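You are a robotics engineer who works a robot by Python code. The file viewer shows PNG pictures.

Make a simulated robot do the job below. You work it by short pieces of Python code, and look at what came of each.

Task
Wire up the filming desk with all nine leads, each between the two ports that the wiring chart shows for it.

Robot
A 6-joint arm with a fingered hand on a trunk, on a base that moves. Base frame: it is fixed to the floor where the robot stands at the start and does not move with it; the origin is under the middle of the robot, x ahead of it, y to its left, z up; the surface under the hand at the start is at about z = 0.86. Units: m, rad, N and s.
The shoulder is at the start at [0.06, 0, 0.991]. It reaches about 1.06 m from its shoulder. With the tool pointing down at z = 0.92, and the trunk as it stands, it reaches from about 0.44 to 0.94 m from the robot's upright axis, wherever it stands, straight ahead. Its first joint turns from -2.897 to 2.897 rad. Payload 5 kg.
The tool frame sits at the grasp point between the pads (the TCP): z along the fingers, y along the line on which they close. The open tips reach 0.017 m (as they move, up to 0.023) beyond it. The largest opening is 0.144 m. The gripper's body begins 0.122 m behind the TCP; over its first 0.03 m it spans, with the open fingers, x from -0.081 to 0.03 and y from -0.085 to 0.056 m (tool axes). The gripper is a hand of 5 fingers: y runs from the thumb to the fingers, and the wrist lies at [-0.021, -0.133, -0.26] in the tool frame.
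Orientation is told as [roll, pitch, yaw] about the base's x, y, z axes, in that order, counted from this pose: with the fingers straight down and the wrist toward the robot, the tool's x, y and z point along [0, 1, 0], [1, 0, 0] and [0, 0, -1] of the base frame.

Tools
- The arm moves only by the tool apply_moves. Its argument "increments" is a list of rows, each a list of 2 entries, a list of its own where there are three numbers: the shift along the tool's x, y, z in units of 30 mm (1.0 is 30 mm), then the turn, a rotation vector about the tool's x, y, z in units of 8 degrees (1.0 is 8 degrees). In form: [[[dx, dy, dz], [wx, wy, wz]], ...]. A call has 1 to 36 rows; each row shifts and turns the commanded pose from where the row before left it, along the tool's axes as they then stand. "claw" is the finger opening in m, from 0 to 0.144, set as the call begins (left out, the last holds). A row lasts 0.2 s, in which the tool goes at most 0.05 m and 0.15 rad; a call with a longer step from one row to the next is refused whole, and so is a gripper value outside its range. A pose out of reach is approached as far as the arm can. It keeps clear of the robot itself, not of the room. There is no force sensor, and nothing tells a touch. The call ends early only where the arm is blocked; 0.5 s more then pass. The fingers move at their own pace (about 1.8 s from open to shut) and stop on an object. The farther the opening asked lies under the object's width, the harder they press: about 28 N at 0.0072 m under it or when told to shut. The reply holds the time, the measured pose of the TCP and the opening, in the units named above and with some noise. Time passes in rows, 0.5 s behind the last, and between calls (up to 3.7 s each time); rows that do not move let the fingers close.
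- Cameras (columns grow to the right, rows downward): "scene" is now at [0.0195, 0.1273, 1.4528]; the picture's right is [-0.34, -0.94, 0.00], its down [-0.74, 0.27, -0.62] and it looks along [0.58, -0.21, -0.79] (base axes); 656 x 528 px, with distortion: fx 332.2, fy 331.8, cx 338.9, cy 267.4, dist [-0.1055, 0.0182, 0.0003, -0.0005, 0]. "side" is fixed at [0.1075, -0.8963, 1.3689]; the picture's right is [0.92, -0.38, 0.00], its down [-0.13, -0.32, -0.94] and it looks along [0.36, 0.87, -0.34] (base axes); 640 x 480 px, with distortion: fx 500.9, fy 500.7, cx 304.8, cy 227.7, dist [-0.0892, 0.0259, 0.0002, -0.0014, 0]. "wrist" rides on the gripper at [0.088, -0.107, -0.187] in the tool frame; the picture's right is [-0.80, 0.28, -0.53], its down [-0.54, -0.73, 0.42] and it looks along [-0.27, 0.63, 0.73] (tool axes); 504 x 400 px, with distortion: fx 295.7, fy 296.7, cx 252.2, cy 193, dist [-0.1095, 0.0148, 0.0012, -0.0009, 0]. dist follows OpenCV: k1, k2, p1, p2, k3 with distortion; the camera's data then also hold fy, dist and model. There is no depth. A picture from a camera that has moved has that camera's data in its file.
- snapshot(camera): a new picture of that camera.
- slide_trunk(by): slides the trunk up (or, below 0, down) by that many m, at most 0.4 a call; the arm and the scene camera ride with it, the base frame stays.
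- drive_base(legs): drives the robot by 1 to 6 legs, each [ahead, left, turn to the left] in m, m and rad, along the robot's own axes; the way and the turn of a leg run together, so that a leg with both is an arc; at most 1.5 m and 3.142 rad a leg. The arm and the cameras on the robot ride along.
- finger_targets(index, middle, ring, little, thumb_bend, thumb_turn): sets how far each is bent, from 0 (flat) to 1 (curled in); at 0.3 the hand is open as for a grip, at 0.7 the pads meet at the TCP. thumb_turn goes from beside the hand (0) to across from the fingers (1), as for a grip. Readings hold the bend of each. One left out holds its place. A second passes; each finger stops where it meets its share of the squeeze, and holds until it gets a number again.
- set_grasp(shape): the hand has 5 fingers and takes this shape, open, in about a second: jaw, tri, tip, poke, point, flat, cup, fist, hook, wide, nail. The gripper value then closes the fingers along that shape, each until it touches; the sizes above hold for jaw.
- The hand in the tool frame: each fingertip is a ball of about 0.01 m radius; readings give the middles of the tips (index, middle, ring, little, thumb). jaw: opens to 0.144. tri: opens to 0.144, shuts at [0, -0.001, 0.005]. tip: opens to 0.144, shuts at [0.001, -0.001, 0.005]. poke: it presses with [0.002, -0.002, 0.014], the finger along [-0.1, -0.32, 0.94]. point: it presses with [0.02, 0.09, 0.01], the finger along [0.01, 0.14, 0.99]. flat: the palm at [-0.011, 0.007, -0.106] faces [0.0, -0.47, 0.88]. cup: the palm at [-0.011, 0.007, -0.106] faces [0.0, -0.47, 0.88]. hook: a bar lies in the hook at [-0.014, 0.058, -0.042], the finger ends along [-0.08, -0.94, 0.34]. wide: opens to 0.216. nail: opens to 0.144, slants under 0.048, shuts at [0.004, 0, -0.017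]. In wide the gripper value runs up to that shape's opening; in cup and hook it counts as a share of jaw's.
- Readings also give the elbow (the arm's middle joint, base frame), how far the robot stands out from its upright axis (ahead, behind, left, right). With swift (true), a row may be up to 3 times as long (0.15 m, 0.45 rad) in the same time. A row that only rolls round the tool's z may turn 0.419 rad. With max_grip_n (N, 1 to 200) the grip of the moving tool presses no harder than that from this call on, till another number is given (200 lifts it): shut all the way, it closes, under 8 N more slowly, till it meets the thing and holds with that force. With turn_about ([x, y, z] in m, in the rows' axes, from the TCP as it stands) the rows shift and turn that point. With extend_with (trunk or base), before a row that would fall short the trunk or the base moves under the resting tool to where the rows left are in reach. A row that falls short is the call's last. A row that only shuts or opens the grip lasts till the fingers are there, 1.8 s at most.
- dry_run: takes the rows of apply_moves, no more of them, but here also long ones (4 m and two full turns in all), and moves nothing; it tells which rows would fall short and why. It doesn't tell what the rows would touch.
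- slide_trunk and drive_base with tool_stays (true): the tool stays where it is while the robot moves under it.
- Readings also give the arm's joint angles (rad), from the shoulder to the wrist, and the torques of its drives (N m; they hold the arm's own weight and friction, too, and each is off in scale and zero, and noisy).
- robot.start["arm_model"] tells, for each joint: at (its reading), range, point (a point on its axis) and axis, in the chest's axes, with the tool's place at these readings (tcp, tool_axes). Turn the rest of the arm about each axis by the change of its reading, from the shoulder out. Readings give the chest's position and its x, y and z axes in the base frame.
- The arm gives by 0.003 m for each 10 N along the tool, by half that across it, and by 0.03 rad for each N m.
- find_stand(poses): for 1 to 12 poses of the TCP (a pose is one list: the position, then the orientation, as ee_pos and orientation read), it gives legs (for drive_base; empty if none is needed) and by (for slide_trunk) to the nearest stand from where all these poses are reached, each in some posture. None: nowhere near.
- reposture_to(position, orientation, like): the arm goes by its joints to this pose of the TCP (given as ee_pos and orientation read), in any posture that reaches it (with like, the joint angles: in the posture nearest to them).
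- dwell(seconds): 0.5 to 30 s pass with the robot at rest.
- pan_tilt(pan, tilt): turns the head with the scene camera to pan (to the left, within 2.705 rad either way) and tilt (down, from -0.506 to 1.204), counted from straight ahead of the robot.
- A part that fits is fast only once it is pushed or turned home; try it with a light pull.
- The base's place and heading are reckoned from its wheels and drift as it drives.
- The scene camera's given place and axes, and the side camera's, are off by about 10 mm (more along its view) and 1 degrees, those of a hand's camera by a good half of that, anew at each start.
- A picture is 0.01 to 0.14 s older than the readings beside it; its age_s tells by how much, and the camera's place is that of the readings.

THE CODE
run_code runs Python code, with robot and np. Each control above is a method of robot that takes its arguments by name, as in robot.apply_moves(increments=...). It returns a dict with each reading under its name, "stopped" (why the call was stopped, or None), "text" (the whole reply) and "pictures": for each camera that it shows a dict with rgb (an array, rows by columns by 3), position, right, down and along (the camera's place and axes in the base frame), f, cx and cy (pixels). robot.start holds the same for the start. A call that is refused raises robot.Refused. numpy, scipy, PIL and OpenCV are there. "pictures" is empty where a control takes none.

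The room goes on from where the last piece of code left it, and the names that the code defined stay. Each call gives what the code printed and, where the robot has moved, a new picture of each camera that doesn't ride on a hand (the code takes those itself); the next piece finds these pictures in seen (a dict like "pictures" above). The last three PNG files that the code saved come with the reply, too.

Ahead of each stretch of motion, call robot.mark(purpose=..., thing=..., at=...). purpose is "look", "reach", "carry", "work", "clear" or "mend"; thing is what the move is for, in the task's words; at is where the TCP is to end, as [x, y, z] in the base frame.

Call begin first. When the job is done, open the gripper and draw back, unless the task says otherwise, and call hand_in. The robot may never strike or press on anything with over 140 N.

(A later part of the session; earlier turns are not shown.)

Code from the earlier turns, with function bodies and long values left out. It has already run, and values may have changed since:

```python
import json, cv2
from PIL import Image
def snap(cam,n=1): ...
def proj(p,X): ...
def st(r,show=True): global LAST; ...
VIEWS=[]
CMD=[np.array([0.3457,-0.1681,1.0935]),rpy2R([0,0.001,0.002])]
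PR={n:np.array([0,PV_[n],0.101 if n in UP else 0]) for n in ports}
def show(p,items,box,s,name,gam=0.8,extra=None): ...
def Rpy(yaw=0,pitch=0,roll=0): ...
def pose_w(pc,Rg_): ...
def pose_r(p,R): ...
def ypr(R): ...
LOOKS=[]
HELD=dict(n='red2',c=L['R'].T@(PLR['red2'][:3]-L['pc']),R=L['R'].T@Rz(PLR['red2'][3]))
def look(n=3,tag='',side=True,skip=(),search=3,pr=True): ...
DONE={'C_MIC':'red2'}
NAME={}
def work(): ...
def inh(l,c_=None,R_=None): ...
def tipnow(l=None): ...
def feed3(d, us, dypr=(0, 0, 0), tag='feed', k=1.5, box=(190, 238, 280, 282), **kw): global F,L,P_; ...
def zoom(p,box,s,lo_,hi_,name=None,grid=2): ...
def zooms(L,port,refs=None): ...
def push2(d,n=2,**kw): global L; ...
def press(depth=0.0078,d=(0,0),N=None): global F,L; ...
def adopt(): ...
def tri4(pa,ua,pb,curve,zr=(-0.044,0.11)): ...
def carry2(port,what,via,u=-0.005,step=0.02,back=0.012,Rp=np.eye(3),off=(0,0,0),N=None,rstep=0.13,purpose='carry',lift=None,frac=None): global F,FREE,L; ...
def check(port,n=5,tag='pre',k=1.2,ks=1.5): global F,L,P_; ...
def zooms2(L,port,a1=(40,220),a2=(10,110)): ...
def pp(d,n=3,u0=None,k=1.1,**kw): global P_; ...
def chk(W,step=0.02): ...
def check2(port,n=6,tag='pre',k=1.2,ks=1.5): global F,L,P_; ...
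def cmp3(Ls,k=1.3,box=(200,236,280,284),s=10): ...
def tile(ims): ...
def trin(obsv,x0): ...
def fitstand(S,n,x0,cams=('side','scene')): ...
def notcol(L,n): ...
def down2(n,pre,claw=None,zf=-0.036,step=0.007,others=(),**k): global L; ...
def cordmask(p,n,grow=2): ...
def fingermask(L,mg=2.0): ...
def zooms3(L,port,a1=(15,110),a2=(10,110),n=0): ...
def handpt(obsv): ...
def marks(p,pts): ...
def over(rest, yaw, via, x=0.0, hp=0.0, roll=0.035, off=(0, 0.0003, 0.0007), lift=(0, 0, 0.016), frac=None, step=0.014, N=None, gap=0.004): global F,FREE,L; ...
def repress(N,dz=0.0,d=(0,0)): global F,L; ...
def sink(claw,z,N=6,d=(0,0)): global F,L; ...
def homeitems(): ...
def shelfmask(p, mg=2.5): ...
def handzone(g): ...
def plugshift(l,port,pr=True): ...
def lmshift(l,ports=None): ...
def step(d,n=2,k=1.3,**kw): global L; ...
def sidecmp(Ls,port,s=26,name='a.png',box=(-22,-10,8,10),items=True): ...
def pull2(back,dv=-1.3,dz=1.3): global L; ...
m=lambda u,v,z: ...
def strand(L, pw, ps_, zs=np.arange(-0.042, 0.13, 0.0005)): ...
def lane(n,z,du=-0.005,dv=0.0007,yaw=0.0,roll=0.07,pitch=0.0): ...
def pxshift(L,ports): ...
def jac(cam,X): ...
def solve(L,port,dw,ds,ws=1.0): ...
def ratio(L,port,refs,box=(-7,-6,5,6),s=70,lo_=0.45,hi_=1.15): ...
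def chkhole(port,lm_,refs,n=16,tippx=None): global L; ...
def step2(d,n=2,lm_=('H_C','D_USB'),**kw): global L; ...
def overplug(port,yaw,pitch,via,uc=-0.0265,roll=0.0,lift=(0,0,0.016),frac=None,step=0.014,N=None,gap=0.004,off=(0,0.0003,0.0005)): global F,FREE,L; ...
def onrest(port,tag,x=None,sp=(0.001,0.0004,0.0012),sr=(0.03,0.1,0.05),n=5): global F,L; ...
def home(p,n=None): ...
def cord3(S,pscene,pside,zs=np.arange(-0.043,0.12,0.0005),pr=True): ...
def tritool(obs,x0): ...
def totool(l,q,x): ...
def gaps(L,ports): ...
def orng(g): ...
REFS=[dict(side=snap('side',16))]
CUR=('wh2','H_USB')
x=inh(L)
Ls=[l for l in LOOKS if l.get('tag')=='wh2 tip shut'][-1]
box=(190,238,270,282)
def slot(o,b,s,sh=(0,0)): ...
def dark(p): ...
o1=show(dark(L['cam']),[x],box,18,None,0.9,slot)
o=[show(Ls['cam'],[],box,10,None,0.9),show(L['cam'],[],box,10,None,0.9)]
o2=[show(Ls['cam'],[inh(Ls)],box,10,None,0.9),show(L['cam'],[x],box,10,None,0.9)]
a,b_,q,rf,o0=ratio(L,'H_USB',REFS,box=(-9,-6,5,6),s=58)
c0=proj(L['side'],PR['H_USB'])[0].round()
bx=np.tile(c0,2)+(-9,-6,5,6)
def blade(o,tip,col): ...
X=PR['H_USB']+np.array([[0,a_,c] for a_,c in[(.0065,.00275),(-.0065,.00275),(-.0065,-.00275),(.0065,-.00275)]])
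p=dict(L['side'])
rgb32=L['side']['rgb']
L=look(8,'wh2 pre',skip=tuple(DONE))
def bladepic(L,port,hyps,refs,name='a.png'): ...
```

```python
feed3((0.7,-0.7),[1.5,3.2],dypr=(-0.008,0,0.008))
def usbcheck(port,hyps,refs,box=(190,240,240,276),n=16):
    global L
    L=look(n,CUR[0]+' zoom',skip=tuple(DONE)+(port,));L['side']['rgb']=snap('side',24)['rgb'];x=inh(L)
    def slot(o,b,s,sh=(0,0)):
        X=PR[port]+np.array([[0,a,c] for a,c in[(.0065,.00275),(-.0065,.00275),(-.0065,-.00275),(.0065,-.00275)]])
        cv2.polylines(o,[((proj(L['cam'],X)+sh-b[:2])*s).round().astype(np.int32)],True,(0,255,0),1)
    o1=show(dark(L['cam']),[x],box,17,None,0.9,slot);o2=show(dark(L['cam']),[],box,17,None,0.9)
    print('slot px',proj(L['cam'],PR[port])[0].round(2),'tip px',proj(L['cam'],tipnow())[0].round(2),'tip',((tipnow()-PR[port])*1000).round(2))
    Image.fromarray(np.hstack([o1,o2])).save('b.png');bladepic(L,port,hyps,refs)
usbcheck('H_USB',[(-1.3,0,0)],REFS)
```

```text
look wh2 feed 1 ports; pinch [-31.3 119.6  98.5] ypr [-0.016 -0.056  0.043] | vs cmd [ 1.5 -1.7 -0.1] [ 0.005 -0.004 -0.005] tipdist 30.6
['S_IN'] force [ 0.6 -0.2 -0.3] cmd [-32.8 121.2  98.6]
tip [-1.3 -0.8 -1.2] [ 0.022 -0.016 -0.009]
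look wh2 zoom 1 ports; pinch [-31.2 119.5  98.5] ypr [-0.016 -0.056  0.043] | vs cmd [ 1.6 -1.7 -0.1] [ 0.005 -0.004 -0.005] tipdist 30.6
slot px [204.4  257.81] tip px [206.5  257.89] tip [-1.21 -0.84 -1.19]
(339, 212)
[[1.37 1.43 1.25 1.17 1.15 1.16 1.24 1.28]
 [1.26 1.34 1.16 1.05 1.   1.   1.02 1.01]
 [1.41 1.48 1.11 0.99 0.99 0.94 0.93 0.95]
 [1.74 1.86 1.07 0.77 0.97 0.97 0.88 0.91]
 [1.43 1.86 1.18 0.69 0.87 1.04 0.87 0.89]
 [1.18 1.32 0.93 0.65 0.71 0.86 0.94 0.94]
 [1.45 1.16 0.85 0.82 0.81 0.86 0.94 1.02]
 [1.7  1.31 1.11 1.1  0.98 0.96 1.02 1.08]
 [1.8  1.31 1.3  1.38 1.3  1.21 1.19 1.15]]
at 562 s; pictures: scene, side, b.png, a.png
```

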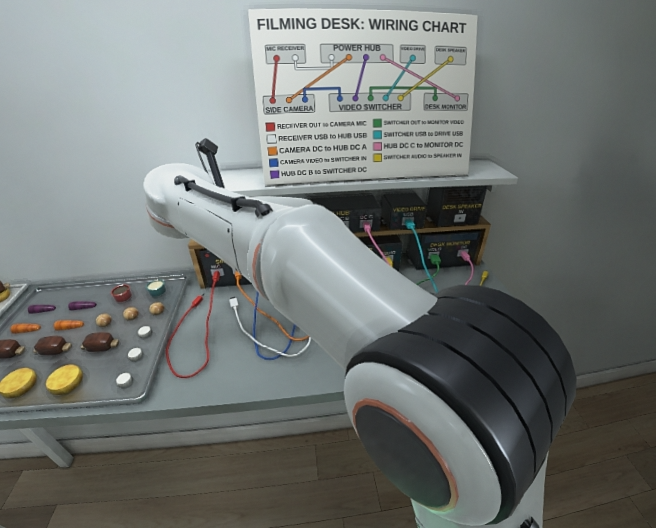

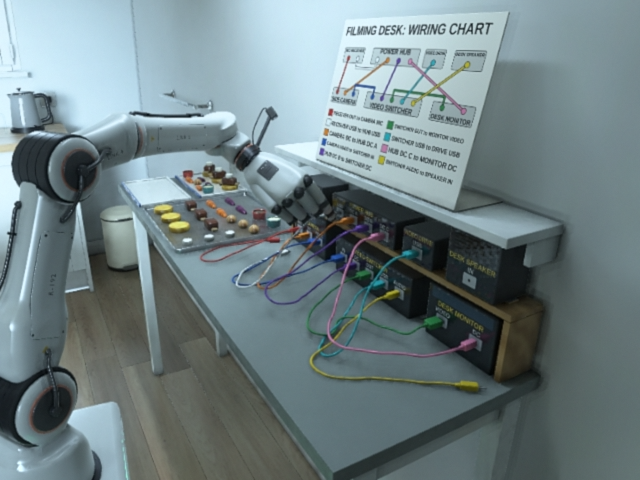

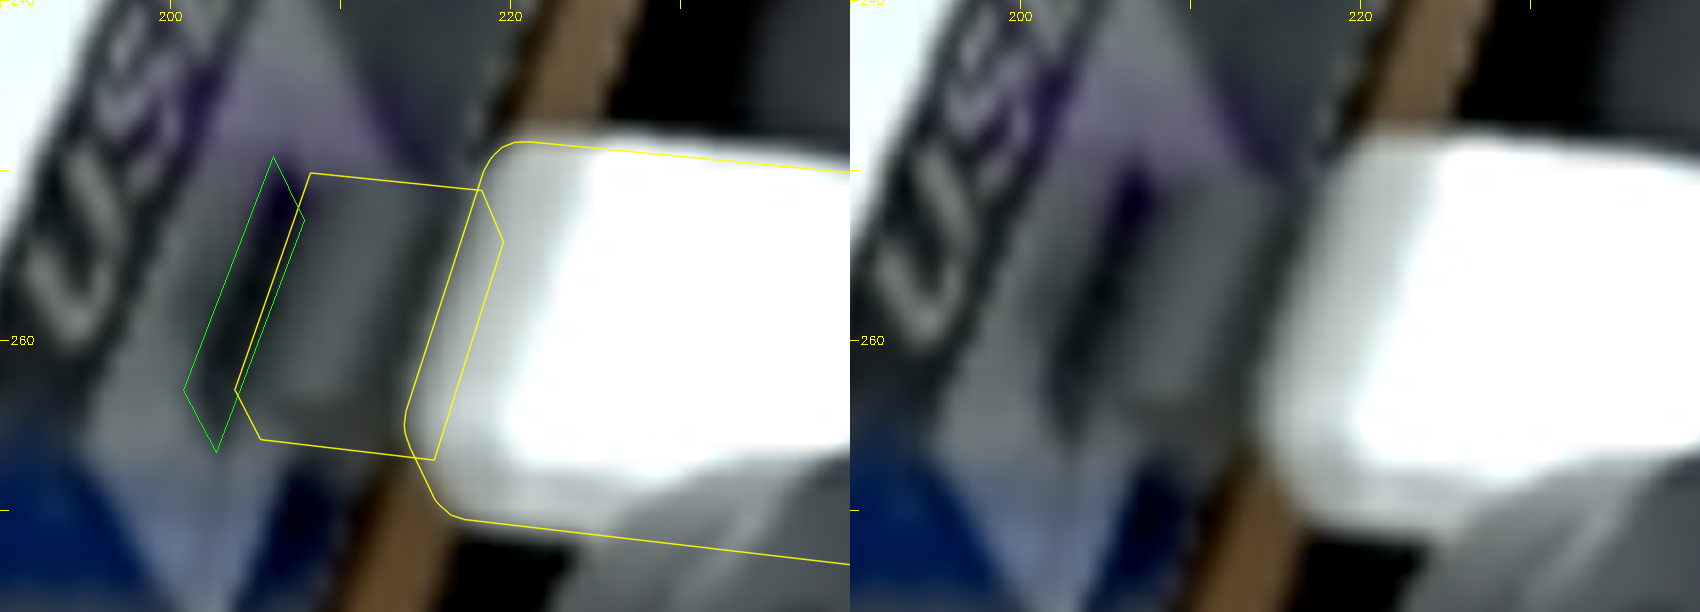

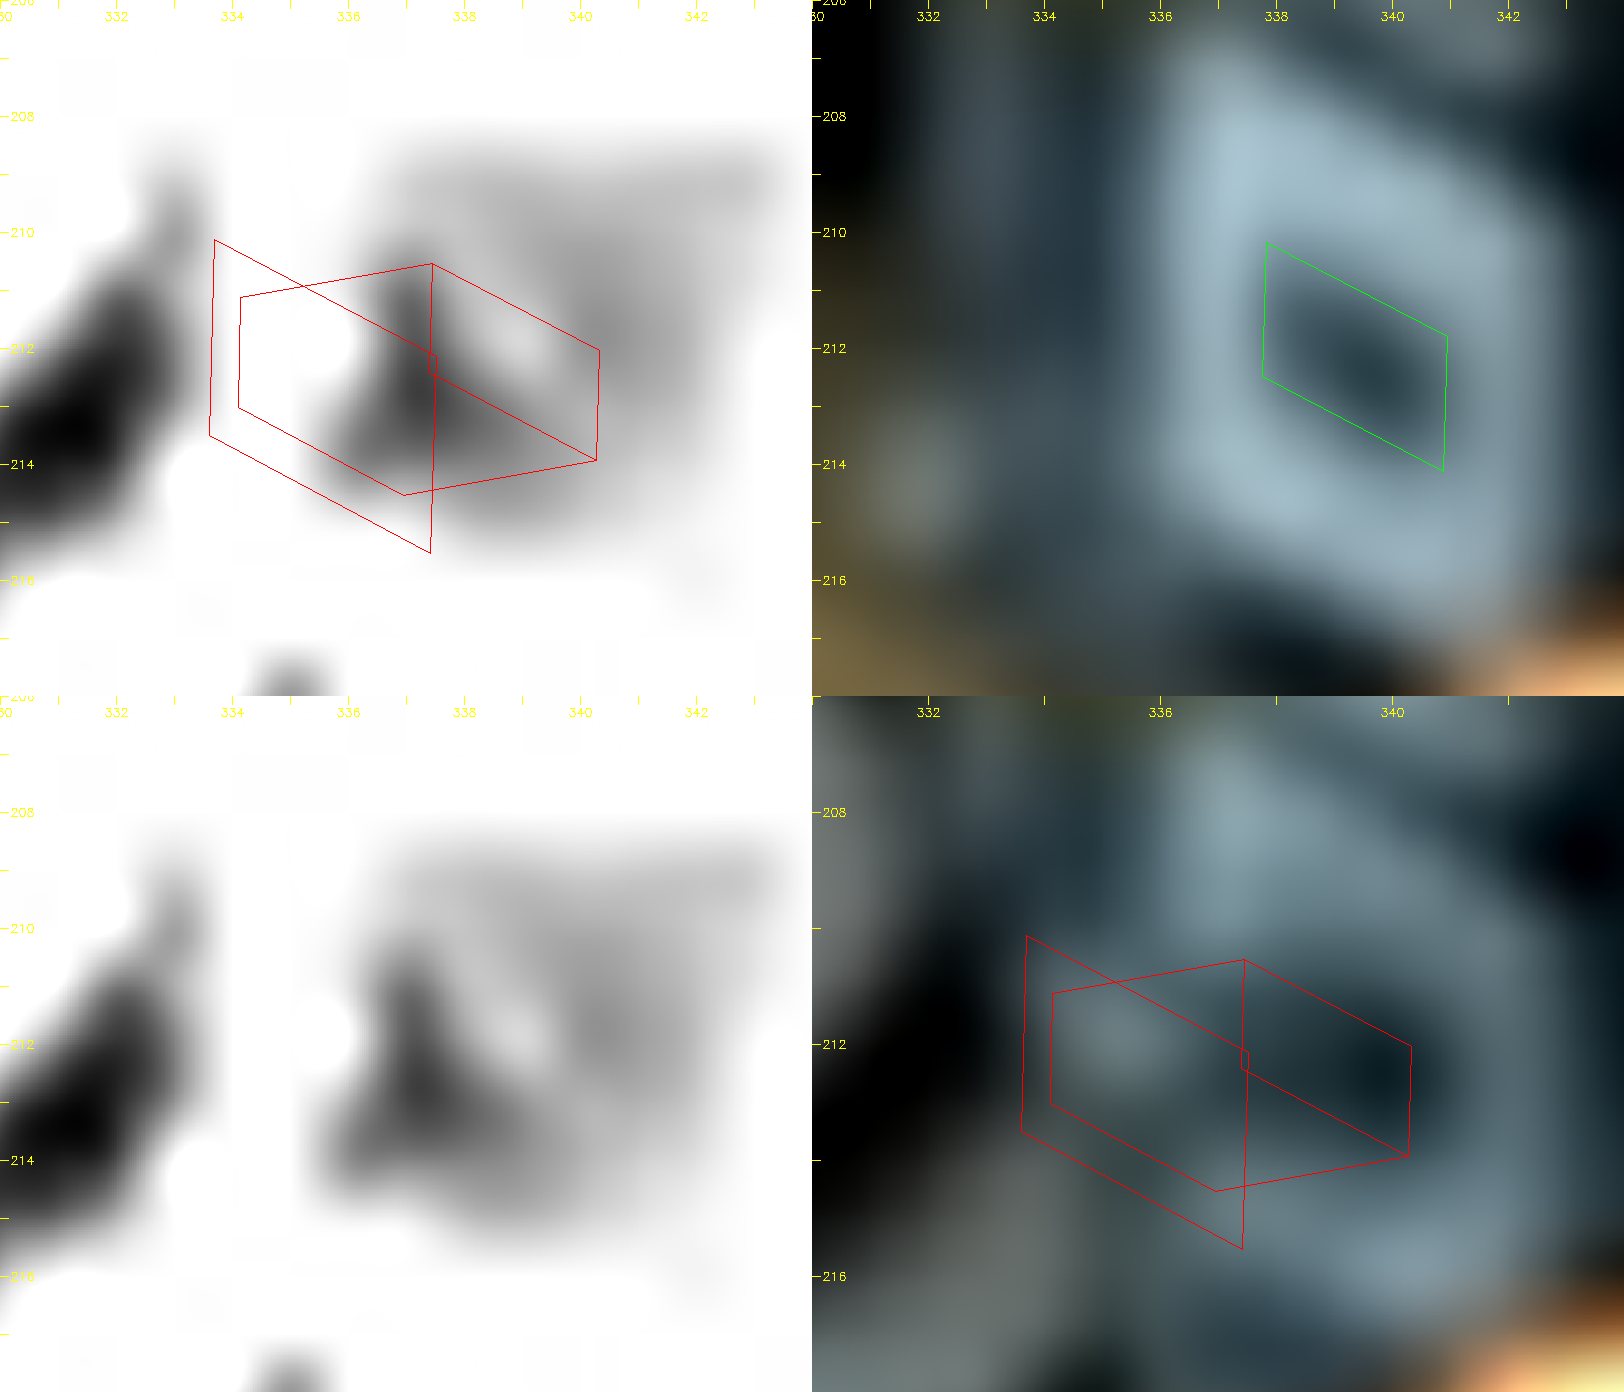

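```python
work()
step2((4.5,0.3,-0.1),n=3,lm_=(),claw=0.0,max_grip_n=24)
print(((tipnow()-PR['H_USB'])*1000).round(1),(L['tips']*1000).round(1).tolist())
o1=show(dark(L['cam']),[inh(L)],(190,240,240,276),17,None,0.9);o2=show(dark(L['cam']),[],(190,240,240,276),17,None,0.9);Image.fromarray(np.hstack([o1,o2])).save('a.png')
```

```text
look wh2 push 1 ports; pinch [-28.3 121.1  99. ] ypr [-0.015 -0.055  0.044] | vs cmd [-0.  -0.4  0.5] [ 0.007 -0.003 -0.003] tipdist 31.4
force [ 2.5 -0.   0.4] cmd [-28.3 121.5  98.5] [0.0026, 0.0134, 0.0067] [-0.0013, -0.0177, 0.0047]
[ 1.7  0.8 -0.7] [[-26.2, 106.5, 99.7], [-28.3, 137.8, 98.1]]
at 564 s; pictures: scene, side, b.png, a.png
```

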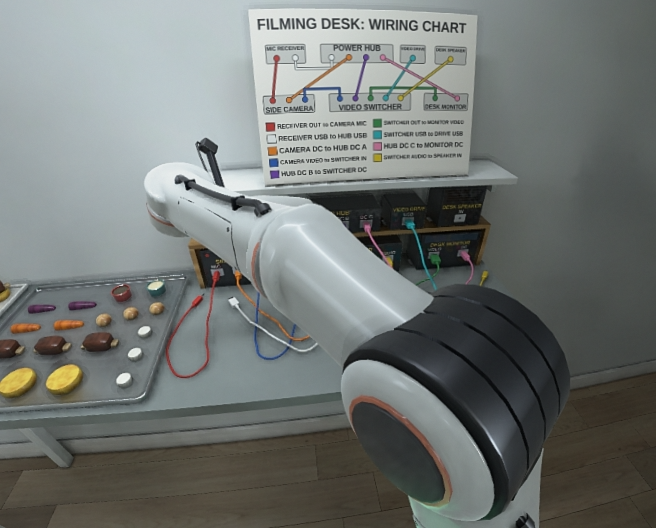

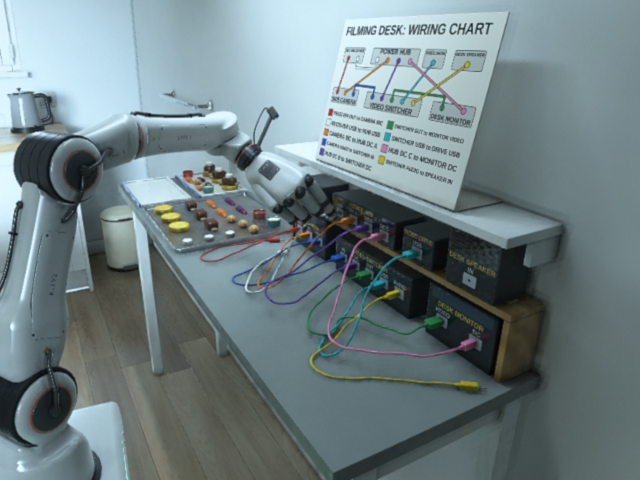

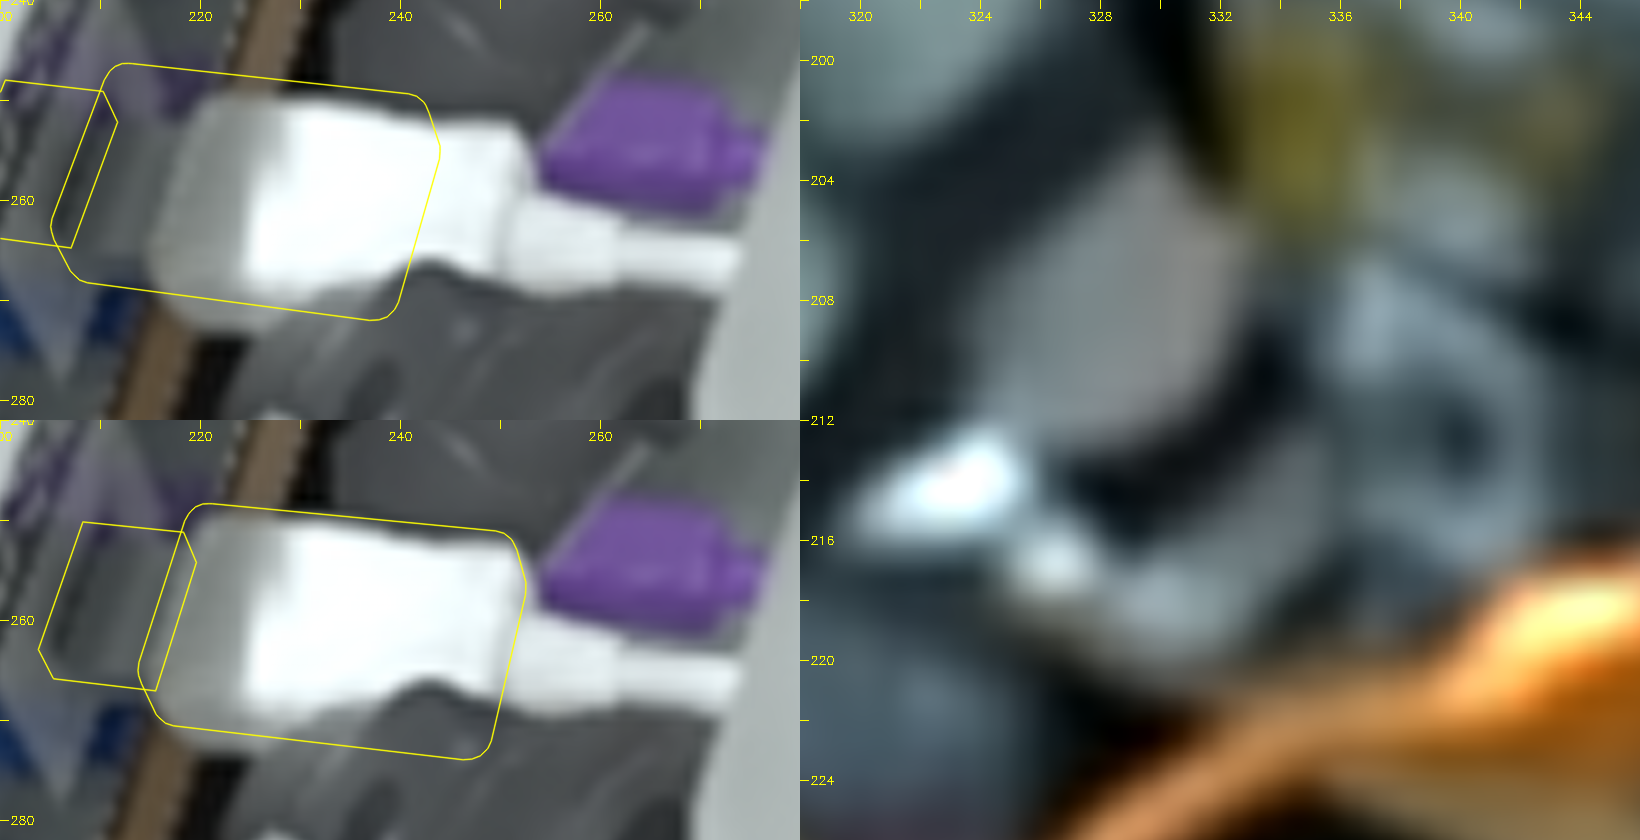

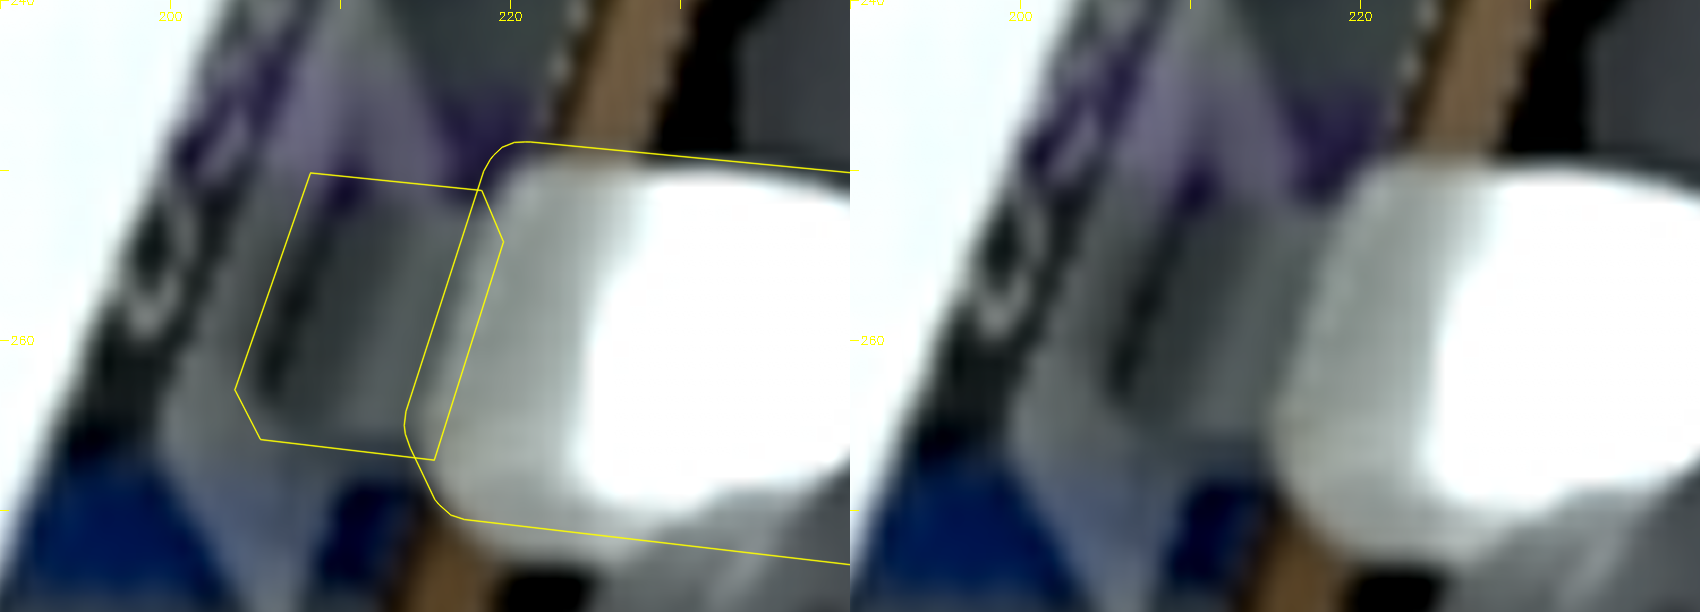

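```python
cp,cR=pose_r(*CMD)
robot.mark(purpose='mend',thing='ease '+NAME['wh2']+' off the rim of H_USB',at=pose_w(cp+m(-3,-0.8,0.6),cR)[0].tolist())
feed3((-0.8,0.6),[-3.0])
usbcheck('H_USB',[(-1.3,0,0)],REFS)
box=(190,238,270,282)
Lp=[l for l in LOOKS if l.get('tag')=='wh2 zoom'][-2]
o=[show(Lp['cam'],[],box,10,None,0.8),show(L['cam'],[],box,10,None,0.8)];o2=[show(Lp['cam'],[inh(Lp)],box,10,None,0.8),show(L['cam'],[inh(L)],box,10,None,0.8)]
Image.fromarray(np.vstack([np.hstack(o),np.hstack(o2)])).save('c.png');print(LAST['fingertips'][0],LAST['fingertips'][4])
```

```text
look wh2 feed 1 ports; pinch [-29.3 120.2  99. ] ypr [-0.016 -0.057  0.044] | vs cmd [ 1.9 -0.6 -0.1] [ 0.006 -0.005 -0.004] tipdist 31.9
['S_IN'] force [ 1.2 -0.3  1.2] cmd [-31.3 120.7  99.1]
tip [ 0.6 -0.2 -0.6] [ 0.023 -0.017 -0.008]
look wh2 zoom 1 ports; pinch [-29.3 120.2  99. ] ypr [-0.016 -0.057  0.044] | vs cmd [ 1.9 -0.6 -0.1] [ 0.006 -0.005 -0.004] tipdist 31.9
slot px [206.91 257.77] tip px [206.5  257.89] tip [ 0.61 -0.2  -0.62]
(339, 212)
[[1.36 1.56 1.32 1.22 1.21 1.22 1.28 1.27]
 [1.2  1.51 1.26 1.14 1.12 1.08 1.08 1.09]
 [1.01 1.5  1.26 1.11 1.1  1.02 0.99 1.01]
 [0.95 1.51 1.24 1.   1.11 1.11 0.99 0.97]
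 [1.08 1.28 0.95 0.78 1.02 1.25 1.06 0.97]
 [1.41 1.32 0.64 0.51 0.68 0.92 1.08 1.01]
 [1.68 1.5  0.69 0.53 0.68 0.8  0.92 0.99]
 [1.93 1.66 0.89 0.77 0.92 0.98 1.01 1.07]
 [2.05 1.51 1.03 1.09 1.22 1.2  1.17 1.17]]
[0.0026, 0.0134, 0.0067] [0.0, -0.0183, 0.0041]
at 564 s; pictures: scene, side, b.png, a.png, c.png
```

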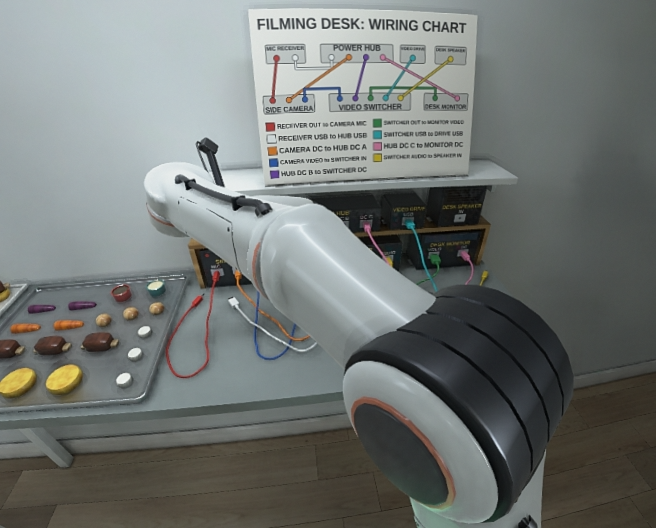

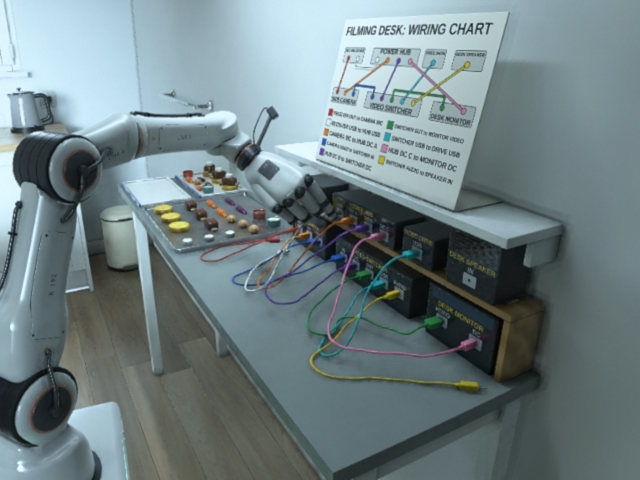

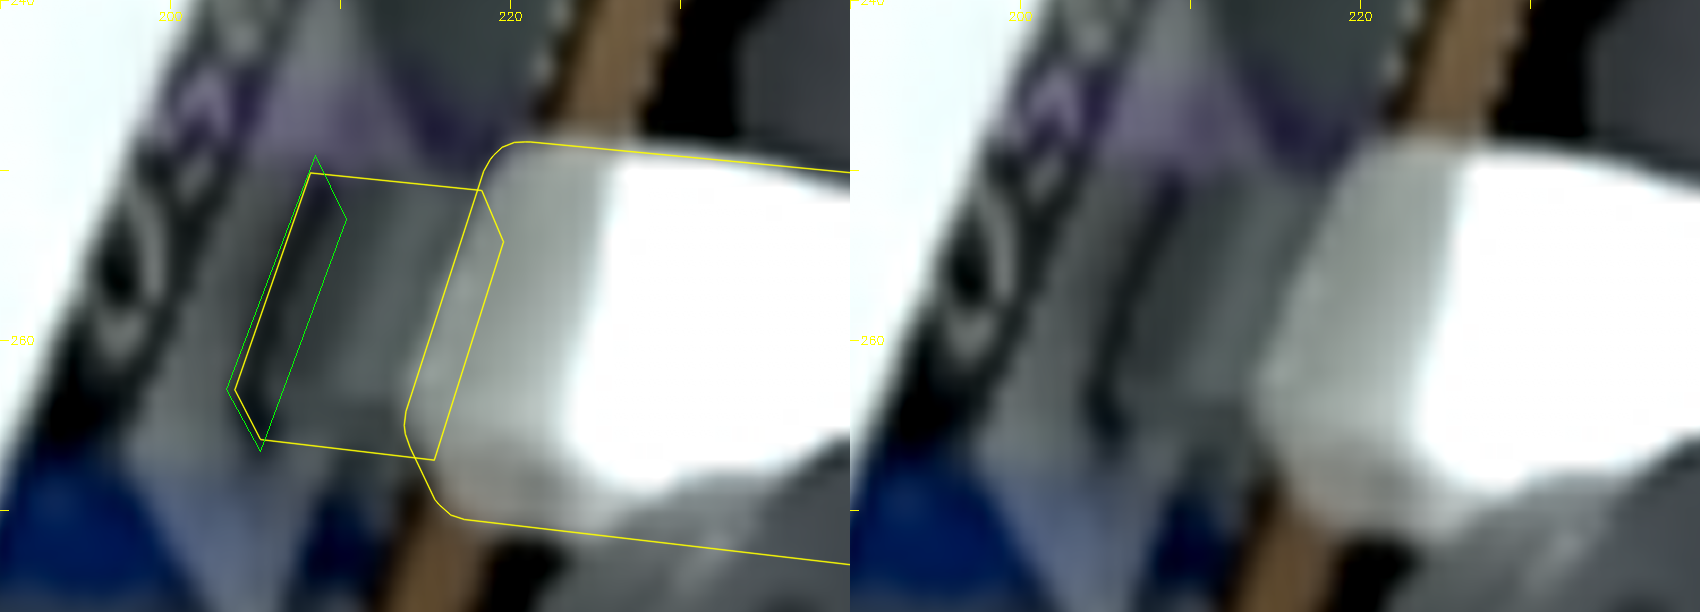

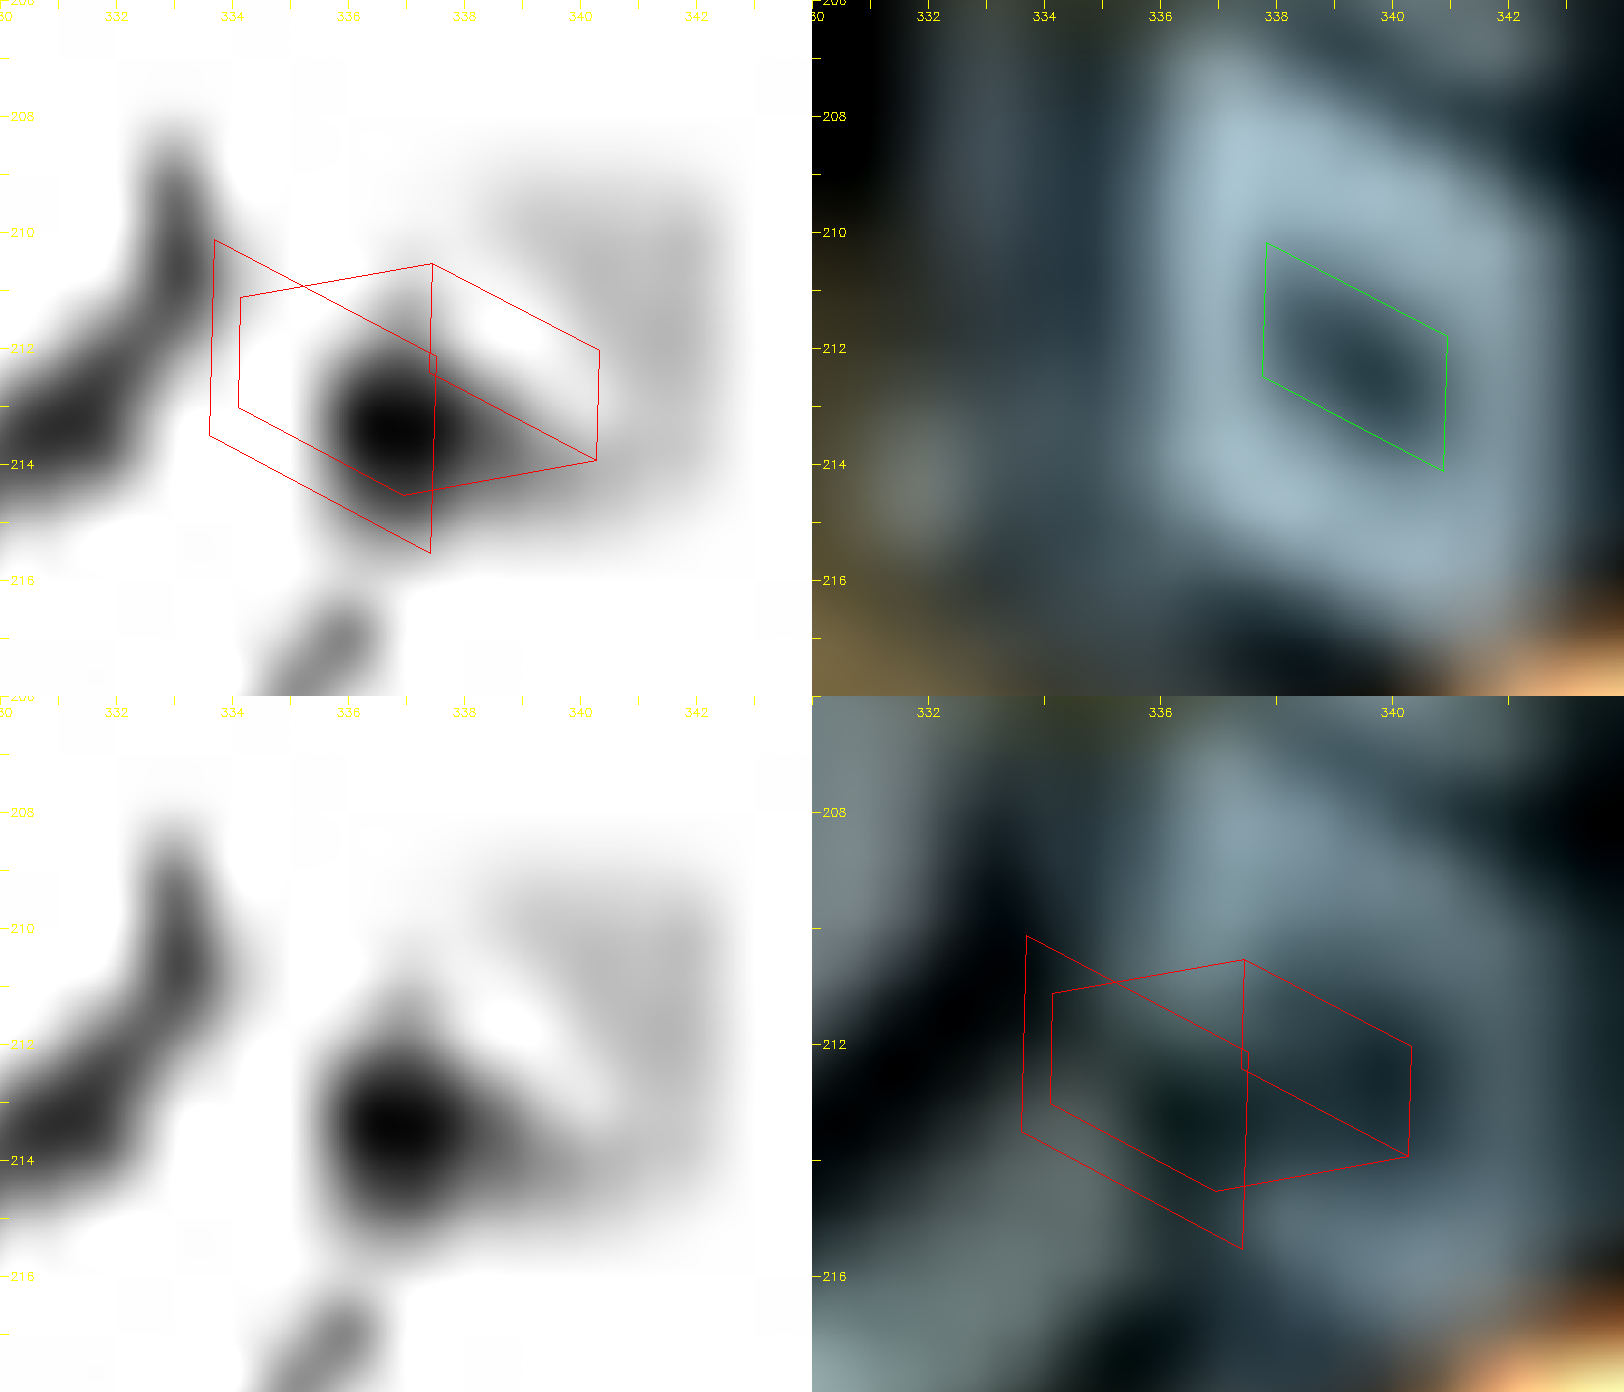

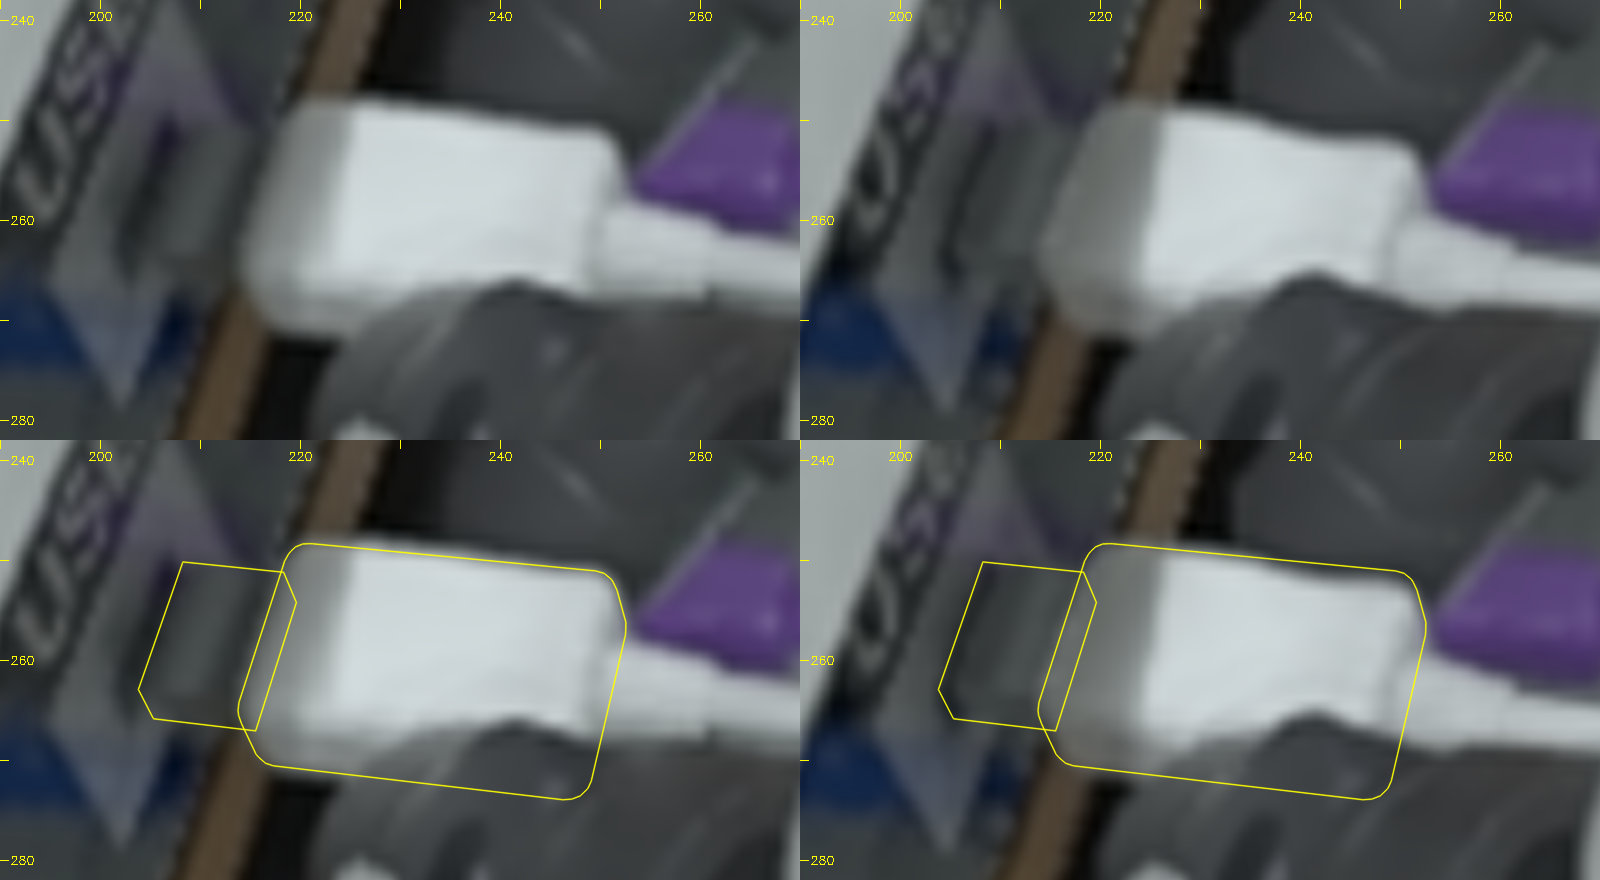

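```python
L=look(24,'wh2 zoom2',skip=tuple(DONE)+('H_USB',))
def gm(p,hi_=215,g=0.6):
    q=dict(p);q['rgb']=255*np.clip((p['rgb']-20)/(hi_-20),0,1)**g;return q
box=(198,243,272,277)
def gridl(o,b,s):
    for x in range(200,272,5):
        for y in range(245,277,5): cv2.circle(o,(int((x-b[0])*s),int((y-b[1])*s)),1,(255,0,0),-1)
Image.fromarray(np.vstack([show(gm(l['cam']),[],box,22,None,1.0,gridl) for l in(Lp,L)])).save('a.png')
```

```text
look wh2 zoom2 1 ports; pinch [-29.3 120.2  99. ] ypr [-0.016 -0.057  0.044] | vs cmd [ 1.9 -0.6 -0.1] [ 0.006 -0.005 -0.004] tipdist 31.9
at 564 s; pictures: a.png
```

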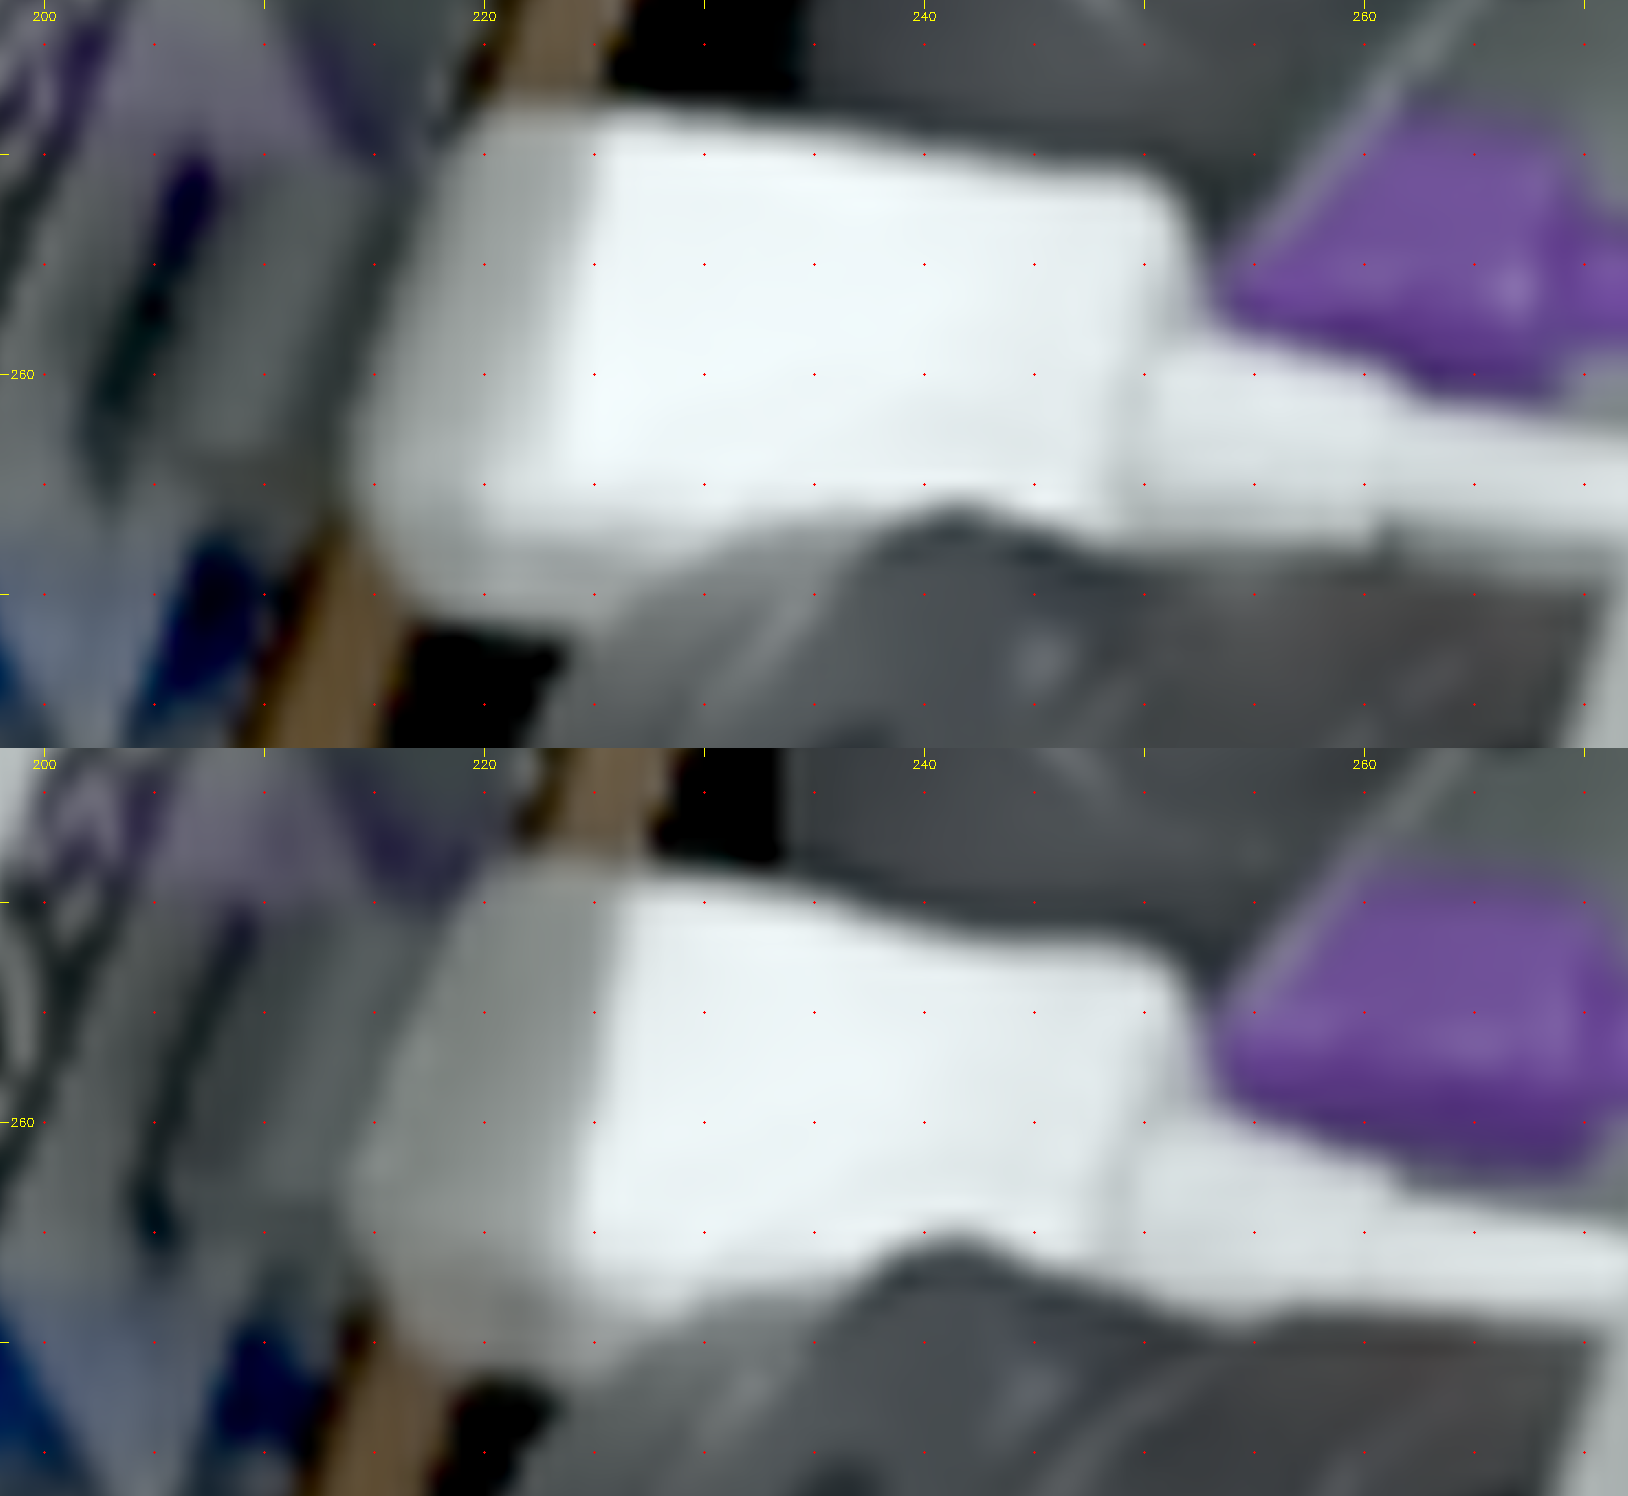

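```python
c_,R_,_=inh(L)
R_n=R_@Rpy(-0.032,0,0.11);c_n=c_+m(-0.2,0.4,-0.45)
HELD.update(c=L['R'].T@(c_n-L['pc']),R=L['R'].T@R_n)
print(ypr(R_n),((tipnow()-PR['H_USB'])*1000).round(1))
feed3((0,0.2),[-0.5],dypr=(0.01,0,-0.085))
usbcheck('H_USB',[(-0.8,0,0)],REFS);print(LAST['fingertips'][0],LAST['fingertips'][4])
```

```text
[-0.0092 -0.0176  0.1026] [ 0.6 -0.2 -0.6]
look wh2 feed 1 ports; pinch [-30.  120.1 101.3] ypr [-0.001 -0.054 -0.032] | vs cmd [ 1.7 -0.3  2. ] [ 0.006 -0.     0.005] tipdist 31.6
['S_IN'] force [0.7 0.2 0.6] cmd [-31.7 120.3  99.3]
tip [-0.1  0.1  1.5] [ 0.034 -0.011 -0.084]
look wh2 zoom 1 ports; pinch [-30.  120.1 101.3] ypr [-0.001 -0.054 -0.032] | vs cmd [ 1.7 -0.3  2. ] [ 0.006 -0.     0.005] tipdist 31.6
slot px [206.9 258.9] tip px [206.5  257.89] tip [-0.09  0.09  1.49]
(339, 212)
[[1.02 1.44 1.28 1.16 1.12 1.11 1.2  1.24]
 [0.88 1.33 1.18 1.04 1.05 1.03 1.   1.  ]
 [1.25 1.64 1.13 0.87 0.98 1.02 0.96 0.93]
 [1.92 1.89 1.08 0.85 1.04 1.08 0.89 0.83]
 [2.16 1.95 1.01 0.78 0.86 1.07 0.95 0.88]
 [1.95 1.78 0.96 0.79 0.91 1.07 1.09 0.99]
 [1.83 1.6  0.97 0.95 1.05 1.1  1.08 1.05]
 [1.81 1.42 1.12 1.26 1.19 1.17 1.18 1.17]
 [1.37 0.81 0.91 1.6  1.54 1.35 1.29 1.2 ]]
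[0.0026, 0.0134, 0.0067] [0.0007, -0.018, 0.004]
at 565 s; pictures: scene, side, b.png, a.png
```

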